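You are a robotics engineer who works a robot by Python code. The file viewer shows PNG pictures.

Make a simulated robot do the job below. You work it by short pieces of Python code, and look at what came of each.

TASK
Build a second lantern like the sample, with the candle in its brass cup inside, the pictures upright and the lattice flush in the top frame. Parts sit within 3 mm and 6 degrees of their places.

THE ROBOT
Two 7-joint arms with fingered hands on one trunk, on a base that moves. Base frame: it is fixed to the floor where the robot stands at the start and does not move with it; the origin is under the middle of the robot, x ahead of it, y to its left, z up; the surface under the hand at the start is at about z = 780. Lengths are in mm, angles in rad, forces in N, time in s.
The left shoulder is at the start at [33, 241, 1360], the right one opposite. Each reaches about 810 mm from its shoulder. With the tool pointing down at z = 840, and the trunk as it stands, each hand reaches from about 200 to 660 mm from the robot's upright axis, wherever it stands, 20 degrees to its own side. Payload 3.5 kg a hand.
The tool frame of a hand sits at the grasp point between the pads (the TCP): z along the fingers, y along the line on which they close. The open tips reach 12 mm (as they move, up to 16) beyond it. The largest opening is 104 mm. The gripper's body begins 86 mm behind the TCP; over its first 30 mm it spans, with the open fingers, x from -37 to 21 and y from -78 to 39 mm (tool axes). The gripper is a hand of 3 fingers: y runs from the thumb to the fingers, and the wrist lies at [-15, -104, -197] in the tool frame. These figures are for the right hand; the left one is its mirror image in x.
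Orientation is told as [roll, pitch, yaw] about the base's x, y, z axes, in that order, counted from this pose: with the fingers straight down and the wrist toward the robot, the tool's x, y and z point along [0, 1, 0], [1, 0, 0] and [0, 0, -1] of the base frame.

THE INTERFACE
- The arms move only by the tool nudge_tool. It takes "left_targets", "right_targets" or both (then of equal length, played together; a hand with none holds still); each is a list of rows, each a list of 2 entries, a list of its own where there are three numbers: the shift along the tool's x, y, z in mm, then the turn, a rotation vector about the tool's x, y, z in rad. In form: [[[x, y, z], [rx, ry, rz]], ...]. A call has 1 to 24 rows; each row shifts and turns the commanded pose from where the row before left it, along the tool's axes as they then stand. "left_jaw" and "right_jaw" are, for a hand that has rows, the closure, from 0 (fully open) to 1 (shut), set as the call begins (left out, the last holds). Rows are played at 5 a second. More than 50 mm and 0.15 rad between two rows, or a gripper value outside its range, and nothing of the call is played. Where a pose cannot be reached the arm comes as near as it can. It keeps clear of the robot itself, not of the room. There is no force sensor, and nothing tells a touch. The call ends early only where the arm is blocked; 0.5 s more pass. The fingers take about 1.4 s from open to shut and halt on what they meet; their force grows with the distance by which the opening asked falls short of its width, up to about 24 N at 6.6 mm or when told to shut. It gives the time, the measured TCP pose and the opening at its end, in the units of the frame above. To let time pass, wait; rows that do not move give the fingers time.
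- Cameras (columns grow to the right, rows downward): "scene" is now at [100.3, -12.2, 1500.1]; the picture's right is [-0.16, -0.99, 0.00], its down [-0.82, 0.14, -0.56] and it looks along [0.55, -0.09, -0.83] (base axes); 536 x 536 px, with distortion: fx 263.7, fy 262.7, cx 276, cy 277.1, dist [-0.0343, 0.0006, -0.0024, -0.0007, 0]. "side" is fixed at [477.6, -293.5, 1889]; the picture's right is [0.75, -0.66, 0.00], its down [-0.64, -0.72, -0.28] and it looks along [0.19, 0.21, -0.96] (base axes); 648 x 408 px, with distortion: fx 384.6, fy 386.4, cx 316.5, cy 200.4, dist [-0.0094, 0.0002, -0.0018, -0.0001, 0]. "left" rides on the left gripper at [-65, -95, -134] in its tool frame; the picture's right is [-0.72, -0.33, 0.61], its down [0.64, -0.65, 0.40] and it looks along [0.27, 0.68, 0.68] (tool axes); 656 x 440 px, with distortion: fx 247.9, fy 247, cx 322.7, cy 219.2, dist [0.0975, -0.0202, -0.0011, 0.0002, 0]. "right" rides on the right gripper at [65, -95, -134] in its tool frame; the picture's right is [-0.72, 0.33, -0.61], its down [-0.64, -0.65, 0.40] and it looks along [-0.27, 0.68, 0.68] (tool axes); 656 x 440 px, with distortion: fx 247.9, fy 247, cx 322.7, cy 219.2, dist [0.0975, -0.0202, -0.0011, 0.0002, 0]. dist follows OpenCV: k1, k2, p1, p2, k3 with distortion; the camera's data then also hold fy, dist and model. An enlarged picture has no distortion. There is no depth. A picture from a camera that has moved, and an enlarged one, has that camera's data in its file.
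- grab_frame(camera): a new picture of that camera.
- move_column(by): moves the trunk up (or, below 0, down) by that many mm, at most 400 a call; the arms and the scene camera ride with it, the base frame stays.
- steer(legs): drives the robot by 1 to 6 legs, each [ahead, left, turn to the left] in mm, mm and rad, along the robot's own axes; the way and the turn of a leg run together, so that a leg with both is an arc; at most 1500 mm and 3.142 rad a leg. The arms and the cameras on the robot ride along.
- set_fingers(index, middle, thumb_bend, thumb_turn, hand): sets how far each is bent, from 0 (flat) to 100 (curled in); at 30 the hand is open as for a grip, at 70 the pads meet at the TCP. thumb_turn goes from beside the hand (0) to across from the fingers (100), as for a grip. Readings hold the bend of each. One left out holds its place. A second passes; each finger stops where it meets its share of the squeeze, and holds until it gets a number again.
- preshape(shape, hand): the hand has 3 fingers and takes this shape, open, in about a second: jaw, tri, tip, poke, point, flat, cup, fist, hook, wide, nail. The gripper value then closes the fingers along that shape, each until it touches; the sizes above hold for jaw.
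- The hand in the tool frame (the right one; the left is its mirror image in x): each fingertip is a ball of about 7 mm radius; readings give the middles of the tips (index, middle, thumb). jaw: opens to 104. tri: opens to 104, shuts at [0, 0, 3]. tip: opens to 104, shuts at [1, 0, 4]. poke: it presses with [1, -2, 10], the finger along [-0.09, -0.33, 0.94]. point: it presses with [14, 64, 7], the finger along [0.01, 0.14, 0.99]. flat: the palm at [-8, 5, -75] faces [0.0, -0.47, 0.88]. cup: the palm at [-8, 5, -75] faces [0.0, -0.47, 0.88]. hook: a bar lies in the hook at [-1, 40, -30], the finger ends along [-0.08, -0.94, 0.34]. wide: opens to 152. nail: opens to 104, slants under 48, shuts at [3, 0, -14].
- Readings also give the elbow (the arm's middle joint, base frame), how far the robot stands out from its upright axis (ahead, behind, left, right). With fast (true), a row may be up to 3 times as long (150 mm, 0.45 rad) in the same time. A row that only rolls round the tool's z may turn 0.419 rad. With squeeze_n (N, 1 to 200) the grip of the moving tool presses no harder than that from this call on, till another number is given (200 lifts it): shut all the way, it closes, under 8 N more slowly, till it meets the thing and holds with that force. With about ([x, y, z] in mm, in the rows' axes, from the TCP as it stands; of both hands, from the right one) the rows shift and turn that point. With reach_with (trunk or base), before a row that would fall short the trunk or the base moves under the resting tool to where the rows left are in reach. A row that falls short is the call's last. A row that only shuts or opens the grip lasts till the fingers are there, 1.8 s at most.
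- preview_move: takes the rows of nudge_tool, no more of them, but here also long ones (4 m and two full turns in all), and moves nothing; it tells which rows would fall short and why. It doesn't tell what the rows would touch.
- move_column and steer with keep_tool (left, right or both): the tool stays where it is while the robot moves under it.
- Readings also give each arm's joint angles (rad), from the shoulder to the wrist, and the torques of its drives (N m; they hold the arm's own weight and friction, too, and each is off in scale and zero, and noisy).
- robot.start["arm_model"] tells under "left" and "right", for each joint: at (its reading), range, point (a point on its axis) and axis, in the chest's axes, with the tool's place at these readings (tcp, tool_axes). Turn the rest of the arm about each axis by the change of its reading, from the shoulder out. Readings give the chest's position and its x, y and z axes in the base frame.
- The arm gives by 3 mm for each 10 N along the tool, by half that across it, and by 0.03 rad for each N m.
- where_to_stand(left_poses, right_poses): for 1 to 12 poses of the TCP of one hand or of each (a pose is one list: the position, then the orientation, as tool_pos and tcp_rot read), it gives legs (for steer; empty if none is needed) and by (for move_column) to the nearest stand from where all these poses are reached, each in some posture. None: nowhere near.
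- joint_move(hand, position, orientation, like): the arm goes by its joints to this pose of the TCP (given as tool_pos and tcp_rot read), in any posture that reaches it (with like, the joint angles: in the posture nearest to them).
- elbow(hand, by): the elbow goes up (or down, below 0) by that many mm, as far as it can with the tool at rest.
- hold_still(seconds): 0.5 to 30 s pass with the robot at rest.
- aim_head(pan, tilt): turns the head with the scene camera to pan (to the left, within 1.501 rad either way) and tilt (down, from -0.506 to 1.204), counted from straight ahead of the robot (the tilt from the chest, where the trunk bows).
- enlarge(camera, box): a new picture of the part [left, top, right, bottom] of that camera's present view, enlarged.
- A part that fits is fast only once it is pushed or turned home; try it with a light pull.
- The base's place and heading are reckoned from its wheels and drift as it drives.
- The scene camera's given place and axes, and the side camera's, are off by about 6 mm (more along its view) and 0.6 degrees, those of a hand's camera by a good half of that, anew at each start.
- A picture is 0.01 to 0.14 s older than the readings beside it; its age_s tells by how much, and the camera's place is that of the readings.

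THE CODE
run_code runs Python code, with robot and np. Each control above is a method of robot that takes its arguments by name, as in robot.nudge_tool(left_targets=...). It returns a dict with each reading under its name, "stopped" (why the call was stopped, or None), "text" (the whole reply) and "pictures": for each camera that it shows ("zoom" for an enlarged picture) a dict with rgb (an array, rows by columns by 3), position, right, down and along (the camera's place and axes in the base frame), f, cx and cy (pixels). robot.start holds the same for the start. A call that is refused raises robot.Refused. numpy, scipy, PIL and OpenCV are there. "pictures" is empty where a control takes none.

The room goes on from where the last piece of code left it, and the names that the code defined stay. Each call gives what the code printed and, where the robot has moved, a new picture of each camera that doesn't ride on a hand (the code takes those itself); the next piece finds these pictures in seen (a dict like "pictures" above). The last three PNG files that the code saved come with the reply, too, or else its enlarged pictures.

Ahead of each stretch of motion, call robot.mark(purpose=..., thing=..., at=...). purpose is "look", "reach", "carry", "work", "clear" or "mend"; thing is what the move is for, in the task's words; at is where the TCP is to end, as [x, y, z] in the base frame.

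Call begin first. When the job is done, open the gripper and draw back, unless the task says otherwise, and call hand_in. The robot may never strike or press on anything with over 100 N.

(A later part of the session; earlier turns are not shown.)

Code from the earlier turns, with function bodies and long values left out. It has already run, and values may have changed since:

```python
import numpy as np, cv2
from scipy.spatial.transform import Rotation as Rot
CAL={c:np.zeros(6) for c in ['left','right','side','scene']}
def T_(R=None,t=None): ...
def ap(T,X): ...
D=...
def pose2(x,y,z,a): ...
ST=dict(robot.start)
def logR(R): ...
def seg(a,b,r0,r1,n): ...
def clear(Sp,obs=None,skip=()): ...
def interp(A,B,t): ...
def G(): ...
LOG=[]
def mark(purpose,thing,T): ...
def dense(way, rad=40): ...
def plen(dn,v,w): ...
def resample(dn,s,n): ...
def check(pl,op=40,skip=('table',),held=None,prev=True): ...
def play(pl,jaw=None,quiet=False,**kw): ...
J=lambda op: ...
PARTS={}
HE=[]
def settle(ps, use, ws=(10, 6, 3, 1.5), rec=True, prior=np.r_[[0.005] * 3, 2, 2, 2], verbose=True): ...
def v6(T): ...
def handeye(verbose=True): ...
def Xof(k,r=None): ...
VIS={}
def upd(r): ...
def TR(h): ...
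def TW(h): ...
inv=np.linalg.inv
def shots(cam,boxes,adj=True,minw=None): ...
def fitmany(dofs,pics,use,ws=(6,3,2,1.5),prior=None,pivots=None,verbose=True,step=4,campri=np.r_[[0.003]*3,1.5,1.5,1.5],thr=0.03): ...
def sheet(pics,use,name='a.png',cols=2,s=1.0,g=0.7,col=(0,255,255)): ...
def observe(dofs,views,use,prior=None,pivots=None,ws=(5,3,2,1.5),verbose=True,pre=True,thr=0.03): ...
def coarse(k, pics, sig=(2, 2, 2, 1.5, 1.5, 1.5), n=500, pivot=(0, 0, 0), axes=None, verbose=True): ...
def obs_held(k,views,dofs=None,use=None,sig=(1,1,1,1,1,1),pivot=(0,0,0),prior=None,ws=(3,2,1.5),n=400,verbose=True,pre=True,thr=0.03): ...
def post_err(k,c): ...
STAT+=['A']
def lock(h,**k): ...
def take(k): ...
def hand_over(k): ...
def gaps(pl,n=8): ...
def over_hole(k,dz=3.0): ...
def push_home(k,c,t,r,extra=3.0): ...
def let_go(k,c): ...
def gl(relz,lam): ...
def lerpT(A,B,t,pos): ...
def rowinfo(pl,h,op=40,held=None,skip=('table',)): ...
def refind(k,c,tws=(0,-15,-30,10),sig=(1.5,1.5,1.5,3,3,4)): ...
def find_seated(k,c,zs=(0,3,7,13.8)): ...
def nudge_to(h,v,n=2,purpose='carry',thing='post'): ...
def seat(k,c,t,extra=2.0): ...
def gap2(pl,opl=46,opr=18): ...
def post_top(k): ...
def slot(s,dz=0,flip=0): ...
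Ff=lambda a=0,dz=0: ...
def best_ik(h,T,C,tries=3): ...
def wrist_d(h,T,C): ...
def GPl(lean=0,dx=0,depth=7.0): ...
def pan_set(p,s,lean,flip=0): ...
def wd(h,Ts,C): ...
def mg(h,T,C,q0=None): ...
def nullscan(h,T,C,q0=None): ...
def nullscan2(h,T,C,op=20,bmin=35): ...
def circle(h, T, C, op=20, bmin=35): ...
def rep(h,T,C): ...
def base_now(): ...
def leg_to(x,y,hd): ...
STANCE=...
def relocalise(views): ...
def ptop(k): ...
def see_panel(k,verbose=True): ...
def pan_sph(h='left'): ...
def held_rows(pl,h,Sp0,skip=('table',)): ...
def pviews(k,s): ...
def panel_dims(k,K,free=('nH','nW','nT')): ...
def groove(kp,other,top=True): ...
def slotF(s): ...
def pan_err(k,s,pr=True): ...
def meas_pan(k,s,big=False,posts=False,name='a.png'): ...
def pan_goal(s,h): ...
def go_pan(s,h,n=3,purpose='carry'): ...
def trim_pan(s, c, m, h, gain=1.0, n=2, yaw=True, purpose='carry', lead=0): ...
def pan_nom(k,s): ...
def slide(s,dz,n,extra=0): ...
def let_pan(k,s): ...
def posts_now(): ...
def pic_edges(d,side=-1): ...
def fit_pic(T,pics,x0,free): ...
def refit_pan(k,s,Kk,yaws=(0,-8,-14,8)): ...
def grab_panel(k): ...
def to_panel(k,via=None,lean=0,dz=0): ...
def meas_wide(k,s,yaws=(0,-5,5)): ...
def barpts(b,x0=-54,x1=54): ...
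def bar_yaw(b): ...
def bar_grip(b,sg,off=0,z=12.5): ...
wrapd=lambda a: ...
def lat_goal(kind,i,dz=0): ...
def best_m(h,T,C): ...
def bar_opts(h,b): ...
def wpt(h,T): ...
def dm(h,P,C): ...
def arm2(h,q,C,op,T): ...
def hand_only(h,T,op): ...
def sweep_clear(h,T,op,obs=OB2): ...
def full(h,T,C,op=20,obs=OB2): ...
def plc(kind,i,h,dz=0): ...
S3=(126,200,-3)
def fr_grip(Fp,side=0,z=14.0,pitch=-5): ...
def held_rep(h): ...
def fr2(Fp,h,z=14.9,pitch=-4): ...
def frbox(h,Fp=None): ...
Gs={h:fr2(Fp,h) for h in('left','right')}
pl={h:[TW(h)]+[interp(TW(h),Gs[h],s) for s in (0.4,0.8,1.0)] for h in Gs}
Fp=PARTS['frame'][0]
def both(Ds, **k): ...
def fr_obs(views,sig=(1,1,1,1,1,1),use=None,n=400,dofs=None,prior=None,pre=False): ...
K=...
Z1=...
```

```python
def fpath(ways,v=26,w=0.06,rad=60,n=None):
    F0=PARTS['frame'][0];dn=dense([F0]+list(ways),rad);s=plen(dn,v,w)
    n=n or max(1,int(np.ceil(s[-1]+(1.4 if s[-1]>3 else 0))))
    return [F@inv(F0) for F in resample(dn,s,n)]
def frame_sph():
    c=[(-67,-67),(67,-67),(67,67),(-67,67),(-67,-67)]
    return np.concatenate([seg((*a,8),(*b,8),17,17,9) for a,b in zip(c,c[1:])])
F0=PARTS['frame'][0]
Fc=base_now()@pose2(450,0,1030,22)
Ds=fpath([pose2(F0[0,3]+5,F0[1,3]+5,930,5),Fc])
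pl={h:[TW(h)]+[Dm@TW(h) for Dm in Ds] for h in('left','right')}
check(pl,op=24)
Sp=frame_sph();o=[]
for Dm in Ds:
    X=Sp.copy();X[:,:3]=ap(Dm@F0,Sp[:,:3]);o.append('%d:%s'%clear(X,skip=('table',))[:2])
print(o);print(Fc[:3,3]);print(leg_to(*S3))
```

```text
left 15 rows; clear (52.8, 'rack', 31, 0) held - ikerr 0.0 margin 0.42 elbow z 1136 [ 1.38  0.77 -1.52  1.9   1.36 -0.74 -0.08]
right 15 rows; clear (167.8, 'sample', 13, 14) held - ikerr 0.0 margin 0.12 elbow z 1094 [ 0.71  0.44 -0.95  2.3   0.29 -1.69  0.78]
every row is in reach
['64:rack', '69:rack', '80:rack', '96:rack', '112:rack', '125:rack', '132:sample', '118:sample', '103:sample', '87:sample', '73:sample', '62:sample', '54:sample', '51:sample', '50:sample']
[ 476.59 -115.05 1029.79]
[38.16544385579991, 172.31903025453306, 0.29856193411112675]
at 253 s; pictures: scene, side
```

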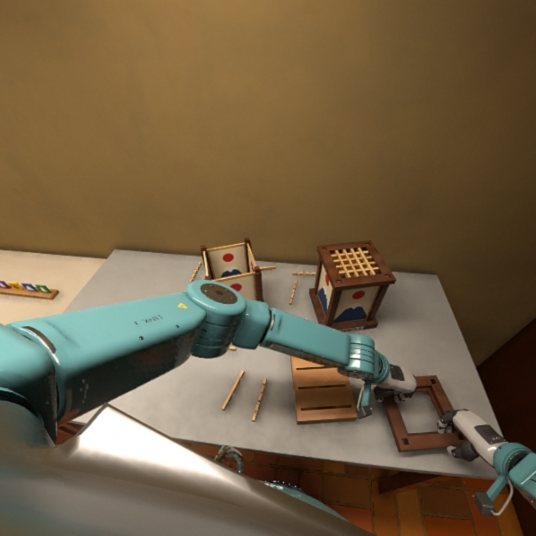

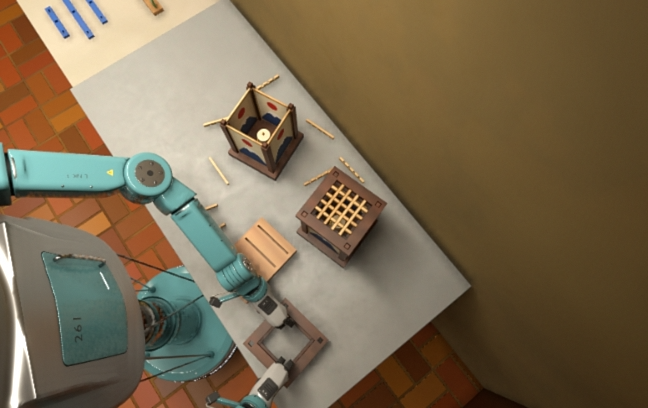

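```python
Fc=base_now()@pose2(475,0,1030,22)
Ds=fpath([pose2(440,-275,900,5),Fc],v=24)
pl={h:[TW(h)]+[Dm@TW(h) for Dm in Ds] for h in('left','right')}
check(pl,op=24,prev=False)
o=[]
for Dm in Ds:
    X=Sp.copy();X[:,:3]=ap(Dm@F0,Sp[:,:3]);o.append(clear(X,skip=('table',))[0])
print(o)
assert min(o)>25
mark('carry','top frame',fr2(Ff(),'right'))
both(Ds)
K=fr_obs({'right':['frame','rack','sample'],'left':['frame','rack','sample'],'side':['frame','base'],'scene':['frame','sample']},sig=(1.5,1.5,2,1,1,1))
sheet([K[0]]+[p for p in K if p['cam']=='left'][:1]+[p for p in K if p['cam']=='side'][:1]+[p for p in K if p['cam']=='scene'][:1],['frame'],'a.png')
```

```text
left 16 rows; clear (50.2, 'rack', 31, 0) held - ikerr 0.0 margin 0.41 elbow z 1137 [ 1.4   0.73 -1.53  1.78  1.45 -0.73 -0.18]
right 16 rows; clear (148.2, 'sample', 14, 15) held - ikerr 0.0 margin 0.28 elbow z 1099 [ 0.75  0.44 -0.94  2.22  0.33 -1.63  0.76]
[63.5, 64.2, 68.8, 76.5, 85.4, 94.8, 83.6, 72.7, 62.7, 53.0, 43.2, 33.5, 27.2, 28.0, 33.1, 36.8]
left at [ 532.83  -56.93 1047.29] [  3.    -7.18 -88.75] err [ 2.12 -0.6   0.58] [-0.17  0.07 -0.4 ] open 23.8 elb [462.2, 340.5, 1279.0]
right at [ 435.63 -158.55 1048.18] [-2.82 -6.67  2.47] err [ 1.23 -0.07  1.17] [0.17 0.1  0.5 ] open 23.0 elb [158.7, -360.2, 1100.9]
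  coarse frame [ 0.12 -0.89 -0.6   0.81  1.02 -1.09] score 0.293 from 0.218
  ri:1306/1361(0.18) ri:634/644(0.14) ri:1303/1390(0.16) le:825/884(0.13) le:900/903(0.11) le:820/888(0.12) si:1423/1468(0.24) si:1247/1266(0.26) sc:1183/1278(0.18) sc:1249/1347(0.16)
  frame.x=-0.95(0.06)  frame.y=1.13(0.05)  frame.z=1.28(0.07)  frame.a=-0.27(0.03)  frame.b=0.10(0.03)  frame.c=-0.08(0.02)
   right adj [-0.05  0.12 -0.11] [-0.14 -0.95 -1.8 ] sd 0.11
   left adj [-0.07 -0.02 -0.12] [ 0.73 -0.82 -1.42] sd 0.13
   scene adj [-0.01 -0.   -0.03] [-1.53 -0.82 -0.71] sd 0.25
frame [ 499.11 -123.33 1030.47] [0.51 1.11 0.73]
  left [[27.4, 49.2, 14.6], [45.5, 45.7, 15.5], [31.3, 86.4, 11.1]] [61.0, 58.0, 62.0, 100.0] 23.8
  right [[-49.2, -25.9, 15.2], [-48.2, -43.2, 15.1], [-86.6, -32.3, 9.8]] [62.0, 61.0, 63.0, 100.0] 23.0
at 257 s; pictures: scene, side, a.png
```

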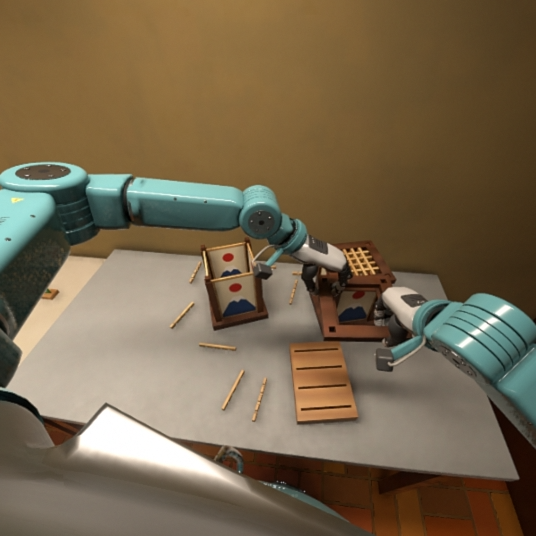

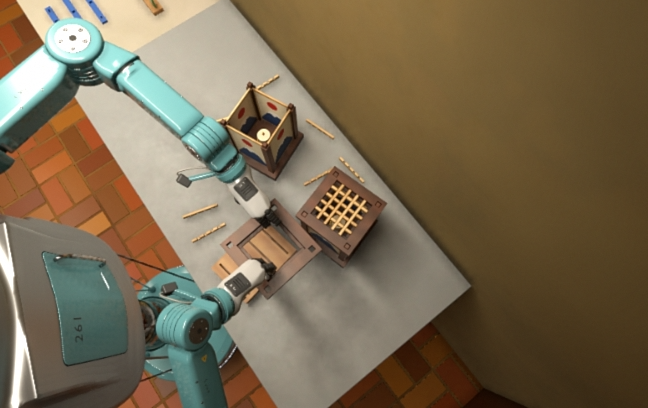

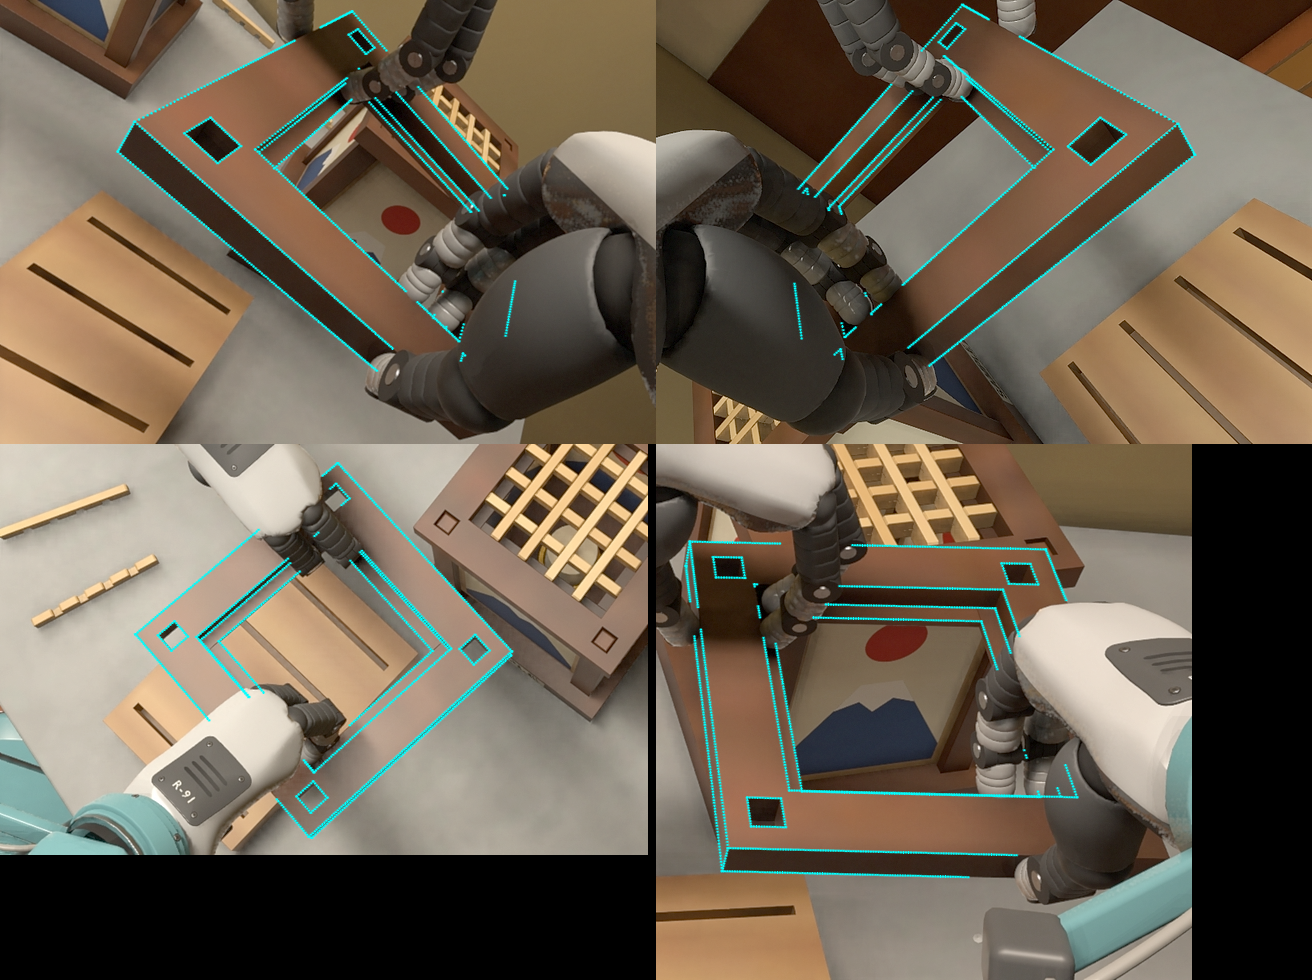

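```python
Frel=inv(base_now())@PARTS['frame'][0]
mark('carry','top frame',fr2(Ff(),'right'))
r=upd(robot.steer(legs=[leg_to(*S3)]));print(r['text'][:200],ST['robot x, y, heading'])
CAL['G3']=CAL[STANCE].copy();STANCE='G3'
PARTS['frame'][0]=base_now()@Frel
use=STAT+['base']
K=shots('side',[Xof('frame')]);coarse('frame',K,sig=(8,8,0,0,0,1.5),n=800)
fitmany({'frame':'xyc'},K,use+['frame'],ws=(5,3,1.5));print(PARTS['frame'][0][:3,3],(base_now()@Frel)[:3,3])
sheet(K,['frame'],'a.png')
```

```text
time_s: 258.9
left_tool_pos: [614.2, 251.9, 1046.5]
left_tcp_rot: [0.057, -0.122, -1.242]
left_opening: 23.8
left_shape: fingers
left_bend: [61.0, 58.0, 62.0, 100.0]
left_fingertips: [[-5.7, 17.7, 4.0 [121.4, 202.0, -0.049]
  coarse frame [ 5.32 -3.25  0.    0.    0.   -0.09] score 0.320 from 0.133
  si:1724/1783(0.21)
  frame.x=0.08(0.06)  frame.y=-0.02(0.05)  frame.c=-0.16(0.05)
[ 600.42  174.3  1030.31] [ 594.28  175.78 1030.44]
at 259 s; pictures: scene, side, a.png
```

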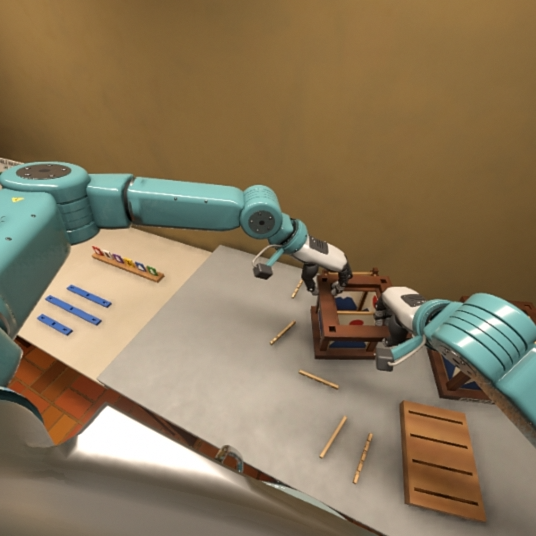

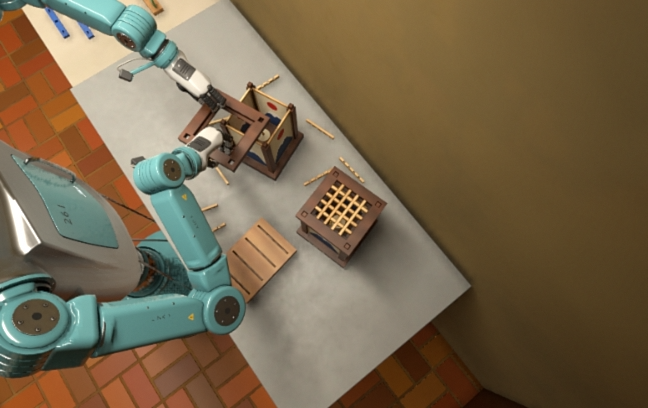

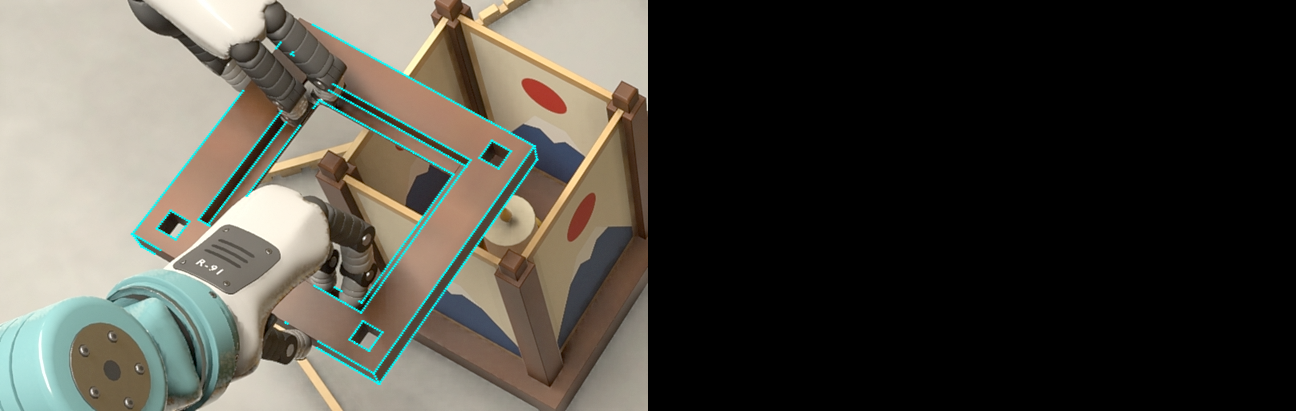

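```python
Fm=PARTS['frame'][0];Fo=base_now()@Frel
da=np.degrees(np.arctan2(Fm[1,0],Fm[0,0])-np.arctan2(Fo[1,0],Fo[0,0]));Dm=pose2(Fm[0,3],Fm[1,3],0,da)@pose2(-Fo[0,3],-Fo[1,3],0,0)
CAL['G3']=v6(Dm@G());VIS.clear();print(base_now()[:3,3],da)
use=STAT+['base','frame']
Ks=relocalise({'scene':['base','rack','d3','d1'],'left':['base','sample','rack'],'right':['base','d1','frame']})
K=observe({'frame':'xyzabc','A':'xyab','B':'xyab','C':'xyab','D':'xyab'},{'side':['frame']+[post_top(k) for k in 'ABCD']+['base'],'scene':['frame','base',post_top('A'),post_top('D')],'left':['frame','base','sample',post_top('B'),post_top('C')],'right':['frame','base',post_top('A'),post_top('B'),'d1']},use,prior={'frame':2,'A':0.5,'B':0.5,'C':0.5,'D':0.5},pre=False)
posts_now();P=PARTS['frame'][0];print('frame',P[:3,3],np.degrees(Rot.from_matrix(P[:3,:3]).as_euler('xyz')))
for h in('left','right'): print(' ',h,ap(inv(P)@TW(h),np.array(ST[h+'_fingertips'])).round(1).tolist(),ST[h+'_bend'],ST[h+'_opening'])
sel=lambda K,c:[p for p in K if p['cam']==c]
sheet(sel(K,'side')[:2]+sel(K,'left')[:2]+sel(K,'right')[:2],use,'a.png')
```

```text
[127.55 201.25  -0.41] -0.2514406699265914
  sc:1062/1262(0.37) sc:450/455(0.40) sc:506/573(0.24) sc:598/655(0.55)
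  scene adj [ 0.06 -0.42  0.17] [ 1.83  4.18 -7.52] sd [0.19 0.32 0.21 0.25 0.11 0.16]
  le:619/942(0.60) le:610/1160(0.63) le:237/644(0.38)
  left adj [ 1.31  1.84 -0.76] [-6.9   8.08 -2.54] sd [0.28 0.33 0.22 0.11 0.09 0.08]
  ri:656/1103(0.57) ri:193/367(0.41) ri:686/1140(0.39)
  right adj [-0.96 -1.27 -0.31] [ 3.48 -5.83 -2.98] sd [0.29 0.23 0.28 0.1  0.07 0.11]
left [ 0.02 -0.03 -0.19] [ 0.46 -0.12  2.48] sd [0.18 0.14 0.18]
right [-0.23  0.19 -0.07] [ 0.44 -1.66 -0.88] sd [0.19 0.21 0.2 ]
scene [-0.08 -0.29 -0.12] [ 0.5   8.3  -4.74] sd [0.22 0.22 0.24]
G3 [ 0.  -0.  -0.4] [7.77 5.48 0.12] rms [0.12 0.15 0.08 0.84 0.83 0.96]
  si:1704/1779(0.27) si:941/975(0.27) si:1389/1471(0.30) si:1815/1893(0.27) si:1330/1345(0.28) sc:747/1671(0.26) sc:712/1613(0.34) sc:572/1050(0.35) sc:367/822(0.31) le:874/1799(0.33) le:495/1173(0.31) le:706/1483(0.30) le:423/964(0.22) le:739/1294(0.39) ri:671/1445(0.47) ri:460/1383(0.39) ri:730/1173(0.43) ri:681/1290(0.33) ri:141/483(0.39)
  frame.x=0.02(0.03)  frame.y=0.01(0.03)  frame.z=-0.04(0.05)  frame.a=-0.09(0.02)  frame.b=0.49(0.02)  frame.c=0.12(0.02)  A.x=0.09(0.07)  A.y=-0.42(0.05)  A.a=-0.17(0.04)  A.b=-0.06(0.07)  B.x=-0.37(0.07)  B.y=-0.59(0.07)  B.a=-0.02(0.04)  B.b=0.00(0.04)  C.x=-0.01(0.06)  C.y=-0.12(0.09)  C.a=-0.12(0.07)  C.b=0.01(0.05)  D.x=-0.02(0.06)  D.y=0.10(0.06)  D.a=-0.25(0.05)  D.b=0.11(0.06)
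   scene adj [ 0.09  0.05 -0.01] [0.13 1.34 0.22] sd 0.21
   left adj [ 0.06 -0.07 -0.36] [ 0.25 -0.05  0.78] sd 0.12
   right adj [-0.03 -0.08 -0.1 ] [ 0.77 -0.1  -1.58] sd 0.10
  A FL foot [64.34 63.61] top [64.36 64.25]
  D FR foot [ 64.29 -64.72] top [ 64.73 -64.18]
  C NR foot [-64.61 -64.69] top [-64.77 -64.17]
  B NL foot [-64.62  63.94] top [-65.69  64.06]
frame [ 600.44  174.31 1030.26] [ 0.57  1.61 17.67]
  left [[40.4, 49.6, 14.9], [58.5, 46.1, 16.0], [44.2, 86.8, 11.3]] [61.0, 58.0, 62.0, 100.0] 23.8
  right [[-38.3, -25.7, 16.6], [-37.3, -43.1, 16.5], [-75.6, -32.2, 10.8]] [62.0, 61.0, 63.0, 100.0] 23.0
at 259 s; pictures: a.png
```

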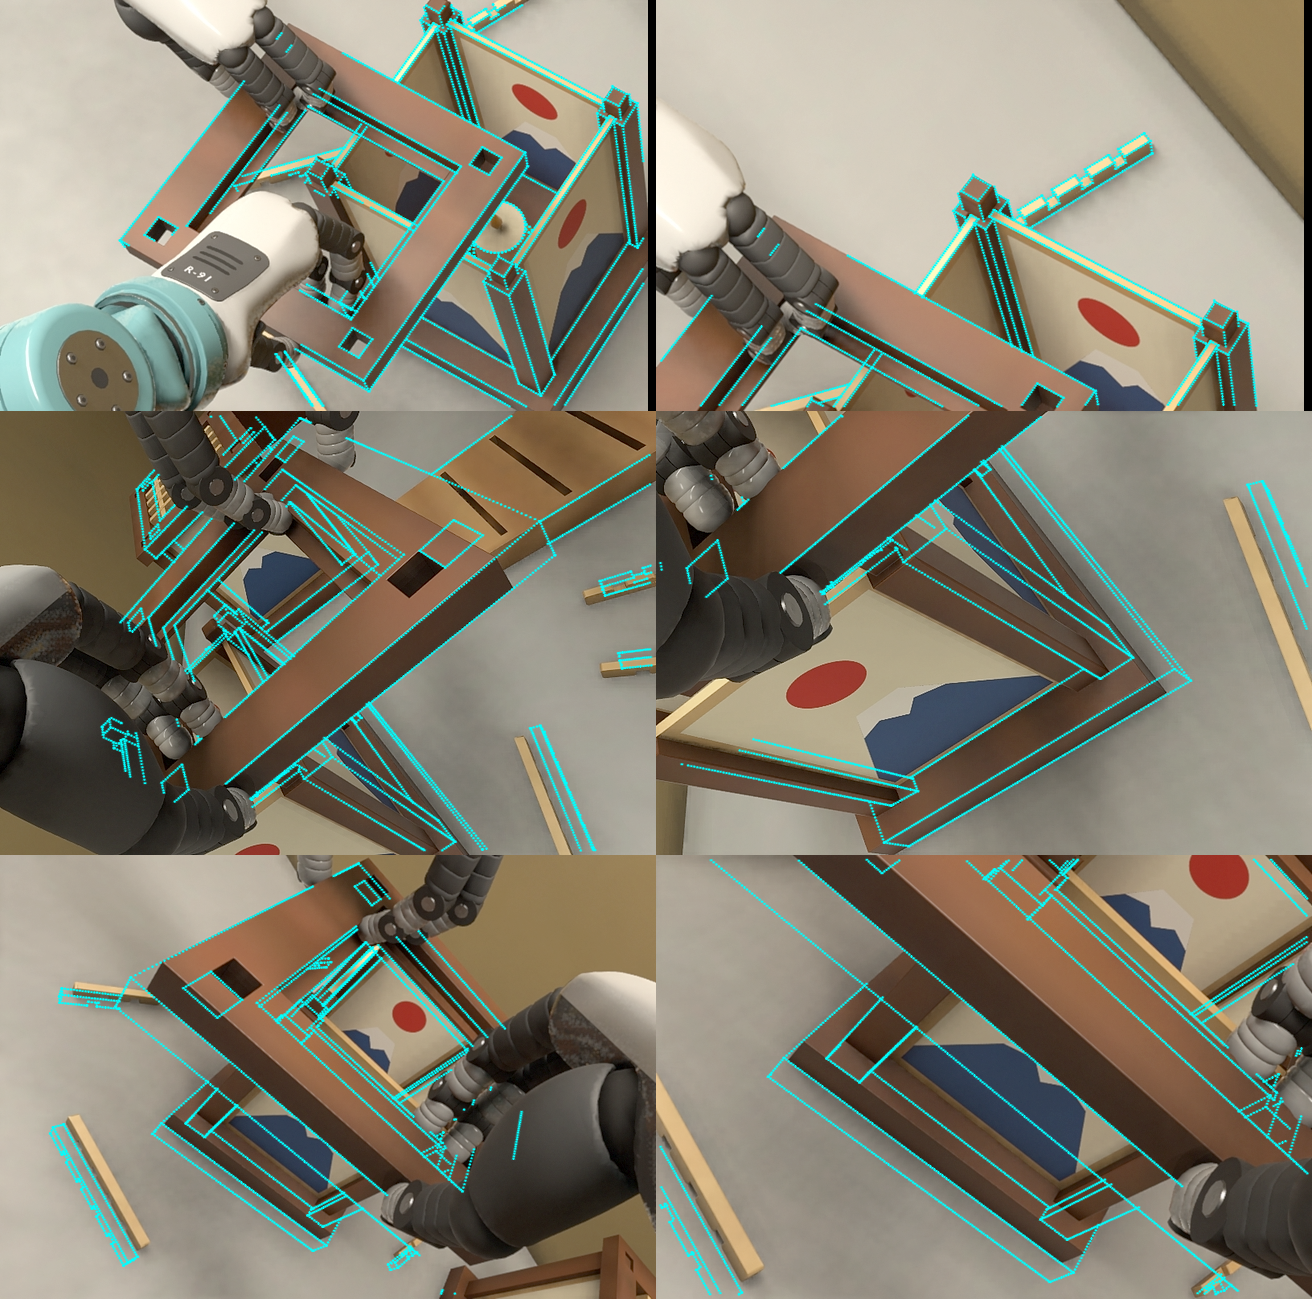

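```python
print([(r['cam'],r['st']) for r in HE[-5:]]);print(CAL['G2'],CAL['G3'],base_now()[:3,3],ST['robot x, y, heading'])
```

```text
[('left', 'G3'), ('right', 'G3'), ('scene', 'G3'), ('left', 'G3'), ('right', 'G3')]
[ 0.   -0.   -0.   -1.55  0.24  0.12] [ 0.   -0.   -0.01  7.77  5.48  0.12] [130.56 206.64   0.14] [121.4, 202.0, -0.049]
at 259 s; pictures: none, as the robot has not moved
```

```python
HE[:]=[r for r in HE if r['st']!='G3'];STANCE='G2';handeye(False);CAL['G3']=CAL['G2'].copy();STANCE='G3';VIS.clear()
P=PARTS['frame'][0]
for h in('left','right'): print(' ',h,ap(inv(P)@TW(h),np.array(ST[h+'_fingertips'])).round(1).tolist())
print([ (L['robot x, y, heading'],L['chest position'],L['right_tool_pos']) for L in LOG[-2:]])
K=shots('scene',[Xof('base'),Xof('d3'),Xof('rack')],adj=False)+shots('left',[Xof('base')],adj=False)+shots('right',[Xof('base'),Xof('frame')],adj=False)
sheet(K,use,'a.png')
```

```text
left [[29.8, 50.0, 14.6], [47.8, 46.6, 15.7], [33.5, 87.3, 11.1]]
  right [[-46.5, -25.5, 15.2], [-45.4, -42.8, 15.2], [-83.8, -32.1, 9.4]]
[([55.1, 40.5, -0.347], [74.6, 35.8, 1309.4], [437.5, -156.2, 1048.4]), ([121.4, 202.0, -0.049], [148.3, 202.1, 1310.0], [551.2, 126.1, 1048.8])]
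at 259 s; pictures: a.png
```

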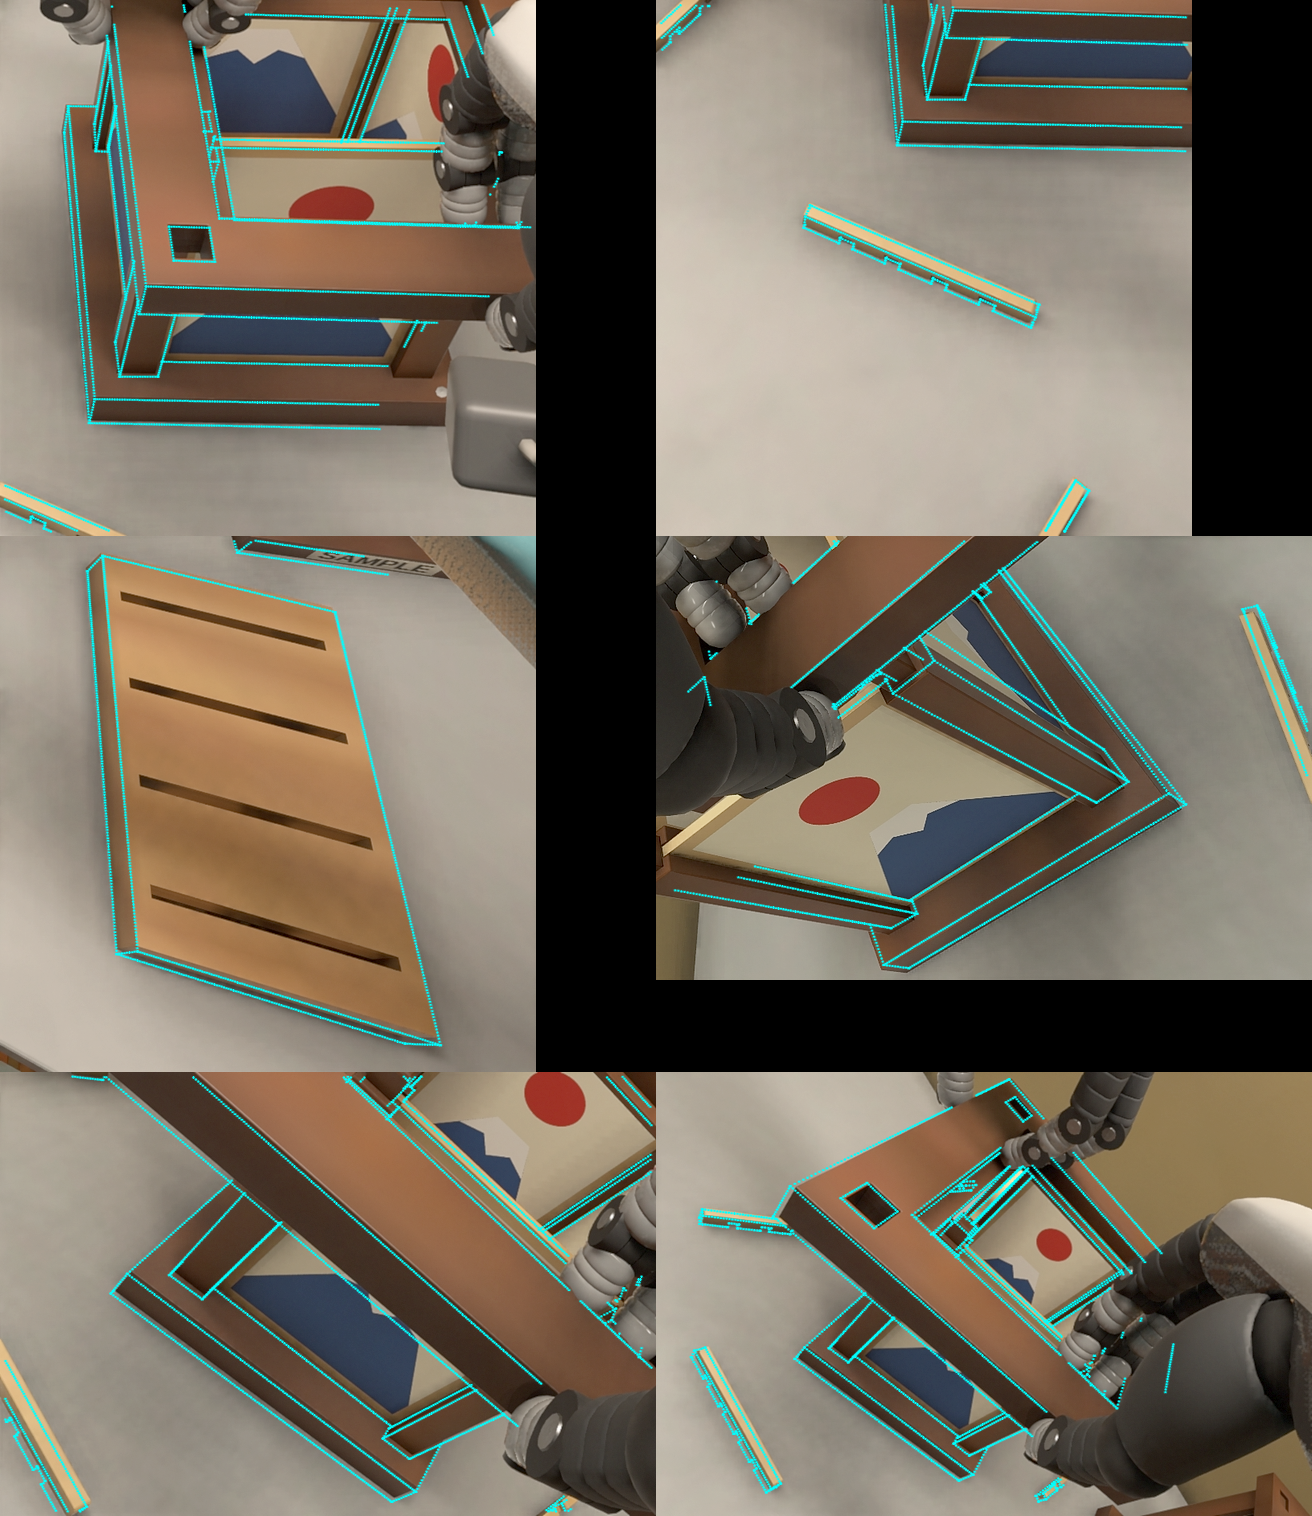

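```python
def relocalise(views,ws=(14,8,4,2,1.5)):
    Ks=[]
    for cam,b in views.items():
        ps=shots(cam,[Xof(x) for x in b])
        if not ps: continue
        settle(ps,use,ws=ws,prior=np.r_[[0.008]*3,4,4,4]);Ks.append(ps[0])
    handeye();return Ks
Ks=relocalise({'scene':['base','rack','d3','d1'],'left':['base','d3','rack'],'right':['base','d1','frame']})
for it in range(2):
  K=observe({'frame':'xyzabc','A':'xyab','B':'xyab','C':'xyab','D':'xyab'},{'side':['frame']+[post_top(k) for k in 'ABCD']+['base'],'scene':['frame','base',post_top('A'),post_top('D')],'left':['frame','base','sample',post_top('B'),post_top('C')],'right':['frame','base',post_top('A'),post_top('B'),'d1']},use,prior={'frame':2,'A':0.7,'B':0.7,'C':0.7,'D':0.7},pre=(it==0),verbose=(it==1))
posts_now();P=PARTS['frame'][0];print('frame',P[:3,3],np.degrees(Rot.from_matrix(P[:3,:3]).as_euler('xyz')))
for h in('left','right'): print(' ',h,ap(inv(P)@TW(h),np.array(ST[h+'_fingertips'])).round(1).tolist(),ST[h+'_bend'],ST[h+'_opening'])
sheet(sel(K,'side')[:2]+sel(K,'left')[:2]+sel(K,'right')[:2],use,'a.png')
```

```text
sc:1202/1260(0.29) sc:470/476(0.14) sc:616/633(0.24) sc:665/680(0.27)
  scene adj [-0.06  0.2   0.15] [-1.34 -0.25 -0.76] sd [0.17 0.16 0.14 0.11 0.1  0.12]
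  le:828/924(0.45) le:442/456(0.20) le:620/634(0.22)
  left adj [0.15 0.11 0.05] [ 1.12 -1.81 -0.05] sd [0.17 0.16 0.14 0.06 0.05 0.07]
  ri:1001/1029(0.25) ri:387/406(0.37) ri:1085/1143(0.24)
  right adj [-0.23  0.01  0.03] [-0.62 -0.38 -1.7 ] sd [0.18 0.15 0.2  0.06 0.04 0.08]
left [ 0.01 -0.03 -0.18] [ 0.44 -0.18  2.5 ] sd [0.18 0.14 0.18]
right [-0.22  0.2  -0.07] [ 0.4  -1.69 -0.82] sd [0.19 0.21 0.2 ]
scene [-0.09 -0.29 -0.12] [ 0.49  8.16 -4.71] sd [0.22 0.22 0.24]
G3 [-0.   -0.01 -0.4 ] [-3.81  1.45  0.04] rms [0.06 0.07 0.06 0.64 0.66 0.6 ]
  si:1761/1825(0.25) si:943/969(0.29) si:1492/1553(0.30) si:1857/1903(0.25) si:1331/1346(0.29) sc:1539/1616(0.20) sc:1498/1560(0.20) sc:883/939(0.23) sc:714/770(0.31) le:1528/1626(0.23) le:1127/1142(0.25) le:1265/1333(0.21) le:781/826(0.29) le:1014/1163(0.23) ri:1376/1440(0.21) ri:1274/1294(0.15) ri:962/1152(0.47) ri:1151/1328(0.60) ri:490/509(0.42)
  frame.x=0.02(0.02)  frame.y=0.03(0.03)  frame.z=-0.04(0.03)  frame.a=-0.00(0.01)  frame.b=-0.01(0.02)  frame.c=-0.00(0.01)  A.x=0.00(0.06)  A.y=-0.00(0.03)  A.a=-0.00(0.03)  A.b=0.00(0.06)  B.x=-0.03(0.04)  B.y=0.07(0.03)  B.a=-0.08(0.02)  B.b=-0.02(0.03)  C.x=0.01(0.04)  C.y=0.00(0.05)  C.a=-0.00(0.04)  C.b=0.02(0.04)  D.x=0.00(0.06)  D.y=-0.00(0.05)  D.a=0.00(0.04)  D.b=-0.00(0.05)
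   scene adj [-0.03  0.05  0.02] [-0.15 -0.96 -0.28] sd 0.13
   left adj [ 0.01  0.05 -0.03] [-0.2  -0.9   0.01] sd 0.06
   right adj [-0.07 -0.08 -0.08] [ 0.04 -0.98 -0.11] sd 0.06
  A FL foot [64.81 64.09] top [64.45 64.35]
  D FR foot [ 64.67 -64.4 ] top [ 64.71 -64.22]
  C NR foot [-64.46 -64.54] top [-64.53 -64.11]
  B NL foot [-64.34  64.42] top [-64.32  64.65]
frame [ 600.43  174.23 1030.4 ] [ 0.73  1.33 17.61]
  left [[27.6, 49.7, 15.0], [45.6, 46.1, 16.0], [31.4, 86.9, 11.4]] [61.0, 58.0, 62.0, 100.0] 23.8
  right [[-49.1, -25.3, 15.4], [-48.1, -42.6, 15.3], [-86.5, -31.8, 9.9]] [62.0, 61.0, 63.0, 100.0] 23.0
at 259 s; pictures: a.png
```

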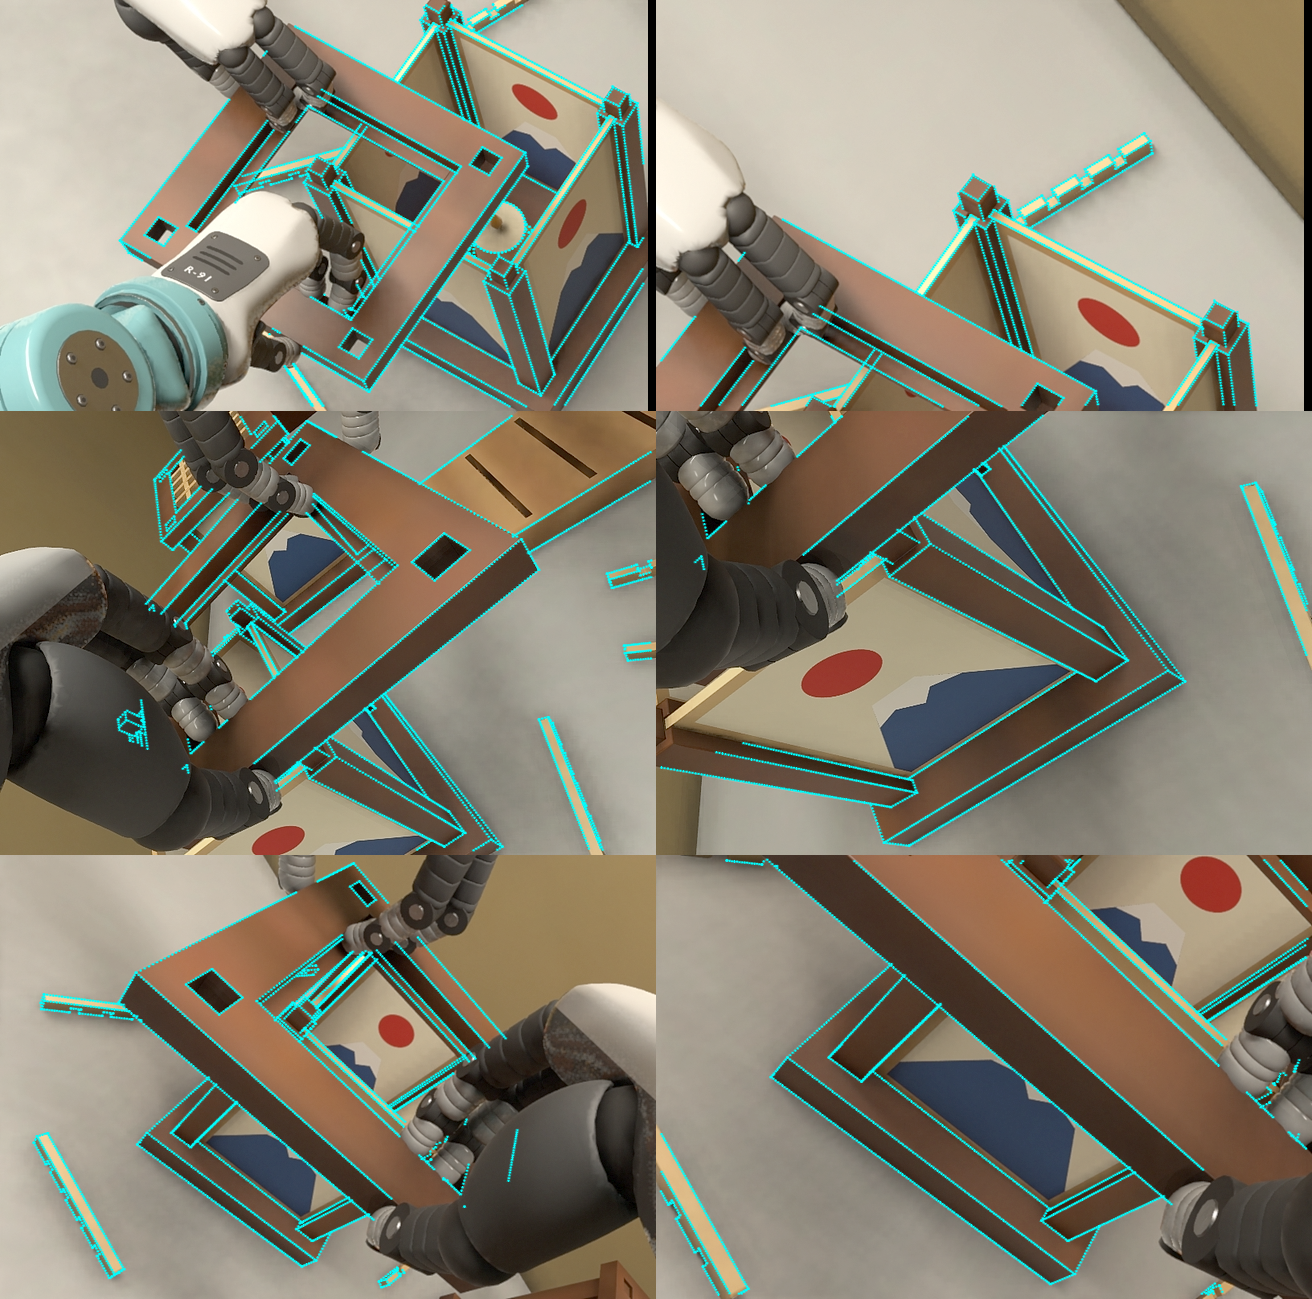

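```python
def fr_err():
    M=inv(Ff())@PARTS['frame'][0];s=D['sp']/2
    print('frame vs goal',M[:3,3].round(2),np.degrees(logR(M[:3,:3])).round(2))
    for k,(a,b) in dict(A=(1,1),D=(1,-1),C=(-1,-1),B=(-1,1)).items():
        sg=-1 if k=='D' else 1;top=ap(inv(Ff()),ap(PARTS[k][0],[0,0,sg*(D['pl']/2+D['tl'])]))
        print('   hole',k,'- tenon top',(ap(M,[a*s,b*s,0])-top).round(2))
Ds=fpath([Ff(0,42),Ff(0,19)],v=18,rad=20)
pl={h:[TW(h)]+[Dm@TW(h) for Dm in Ds] for h in('left','right')}
check(pl,op=24,prev=False);print([((Dm@PARTS['frame'][0])[:3,3]-Ff()[:3,3]).round().tolist() for Dm in Ds])
mark('carry','top frame',fr2(Ff(),'right'))
both(Ds)
VW={'side':['frame','base',post_top('C'),post_top('D')],'scene':['frame','base',post_top('B')],'left':['frame','base',post_top('B'),'d3'],'right':['frame','base',post_top('B'),'d1']}
K=fr_obs(VW,sig=(1.5,1.5,1.5,1,1,1));fr_err()
sheet(sel(K,'side')[:1]+sel(K,'scene')[:1]+sel(K,'left')[:2]+sel(K,'right')[:2],use,'a.png')
```

```text
left 9 rows; clear (18.1, 'postFL', 24, 8) held - ikerr 0.0 margin 0.77 elbow z 1235 [ 1.35  0.52 -1.48  1.23  1.77 -0.74 -0.7 ]
right 9 rows; clear (19.9, 'postNR', 24, 8) held - ikerr 0.0 margin 0.32 elbow z 1101 [ 0.85  0.36 -0.97  1.79  0.36 -1.32  0.63]
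[[-92.0, -8.0, 55.0], [-79.0, -7.0, 53.0], [-64.0, -5.0, 51.0], [-48.0, -4.0, 49.0], [-33.0, -3.0, 47.0], [-17.0, -1.0, 44.0], [-3.0, -0.0, 38.0], [0.0, -0.0, 26.0], [0.0, -0.0, 19.0]]
left at [ 710.94  257.24 1009.93] [  4.53  -7.8  -71.39] err [ 1.13  0.17 -0.09] [-0.1  -0.03  0.05] open 23.8 elb [451.6, 555.9, 1245.3]
right at [ 646.88  133.08 1011.42] [-3.73 -7.86 20.  ] err [0.47 1.55 0.95] [-0.1   0.06  0.04] open 23.0 elb [367.1, -121.1, 1105.8]
  coarse frame [ 0.91  0.42 -0.61  0.32  0.37 -0.02] score 0.303 from 0.260
  si:1154/1209(0.15) si:1266/1301(0.19) si:1133/1215(0.22) sc:1216/1263(0.26) sc:1372/1396(0.20) sc:1664/1700(0.25) le:1360/1396(0.23) le:1077/1089(0.29) le:657/764(0.30) le:662/744(0.36) ri:1184/1270(0.27) ri:1154/1204(0.27) ri:804/957(0.37) ri:504/518(0.26)
  frame.x=-0.25(0.02)  frame.y=-0.30(0.02)  frame.z=0.84(0.04)  frame.a=-0.16(0.03)  frame.b=0.28(0.02)  frame.c=0.08(0.02)
   scene adj [-0.03  0.06  0.02] [-0.33 -0.89  0.2 ] sd 0.17
   left adj [-0.    0.02 -0.06] [-0.45 -0.74  0.04] sd 0.06
   right adj [-0.02 -0.04 -0.02] [-0.05 -0.42  0.56] sd 0.06
frame [700.   182.79 993.23] [ 0.25  0.69 18.06]
  left [[27.0, 49.4, 15.1], [45.1, 45.9, 16.4], [30.9, 86.6, 11.3]] [61.0, 58.0, 62.0, 100.0] 23.8
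  right [[-49.1, -25.2, 15.7], [-48.9, -44.0, 14.3], [-86.4, -31.7, 9.9]] [62.0, 61.0, 63.0, 100.0] 23.0
frame vs goal [ 0.49  0.22 19.23] [0.25 0.69 0.06]
   hole A - tenon top [0.34 0.27 5.06]
   hole D - tenon top [0.18 0.17 4.55]
   hole C - tenon top [ 0.75 -0.1   6.04]
   hole B - tenon top [ 0.4  -0.16  6.46]
at 261 s; pictures: scene, side, a.png
```

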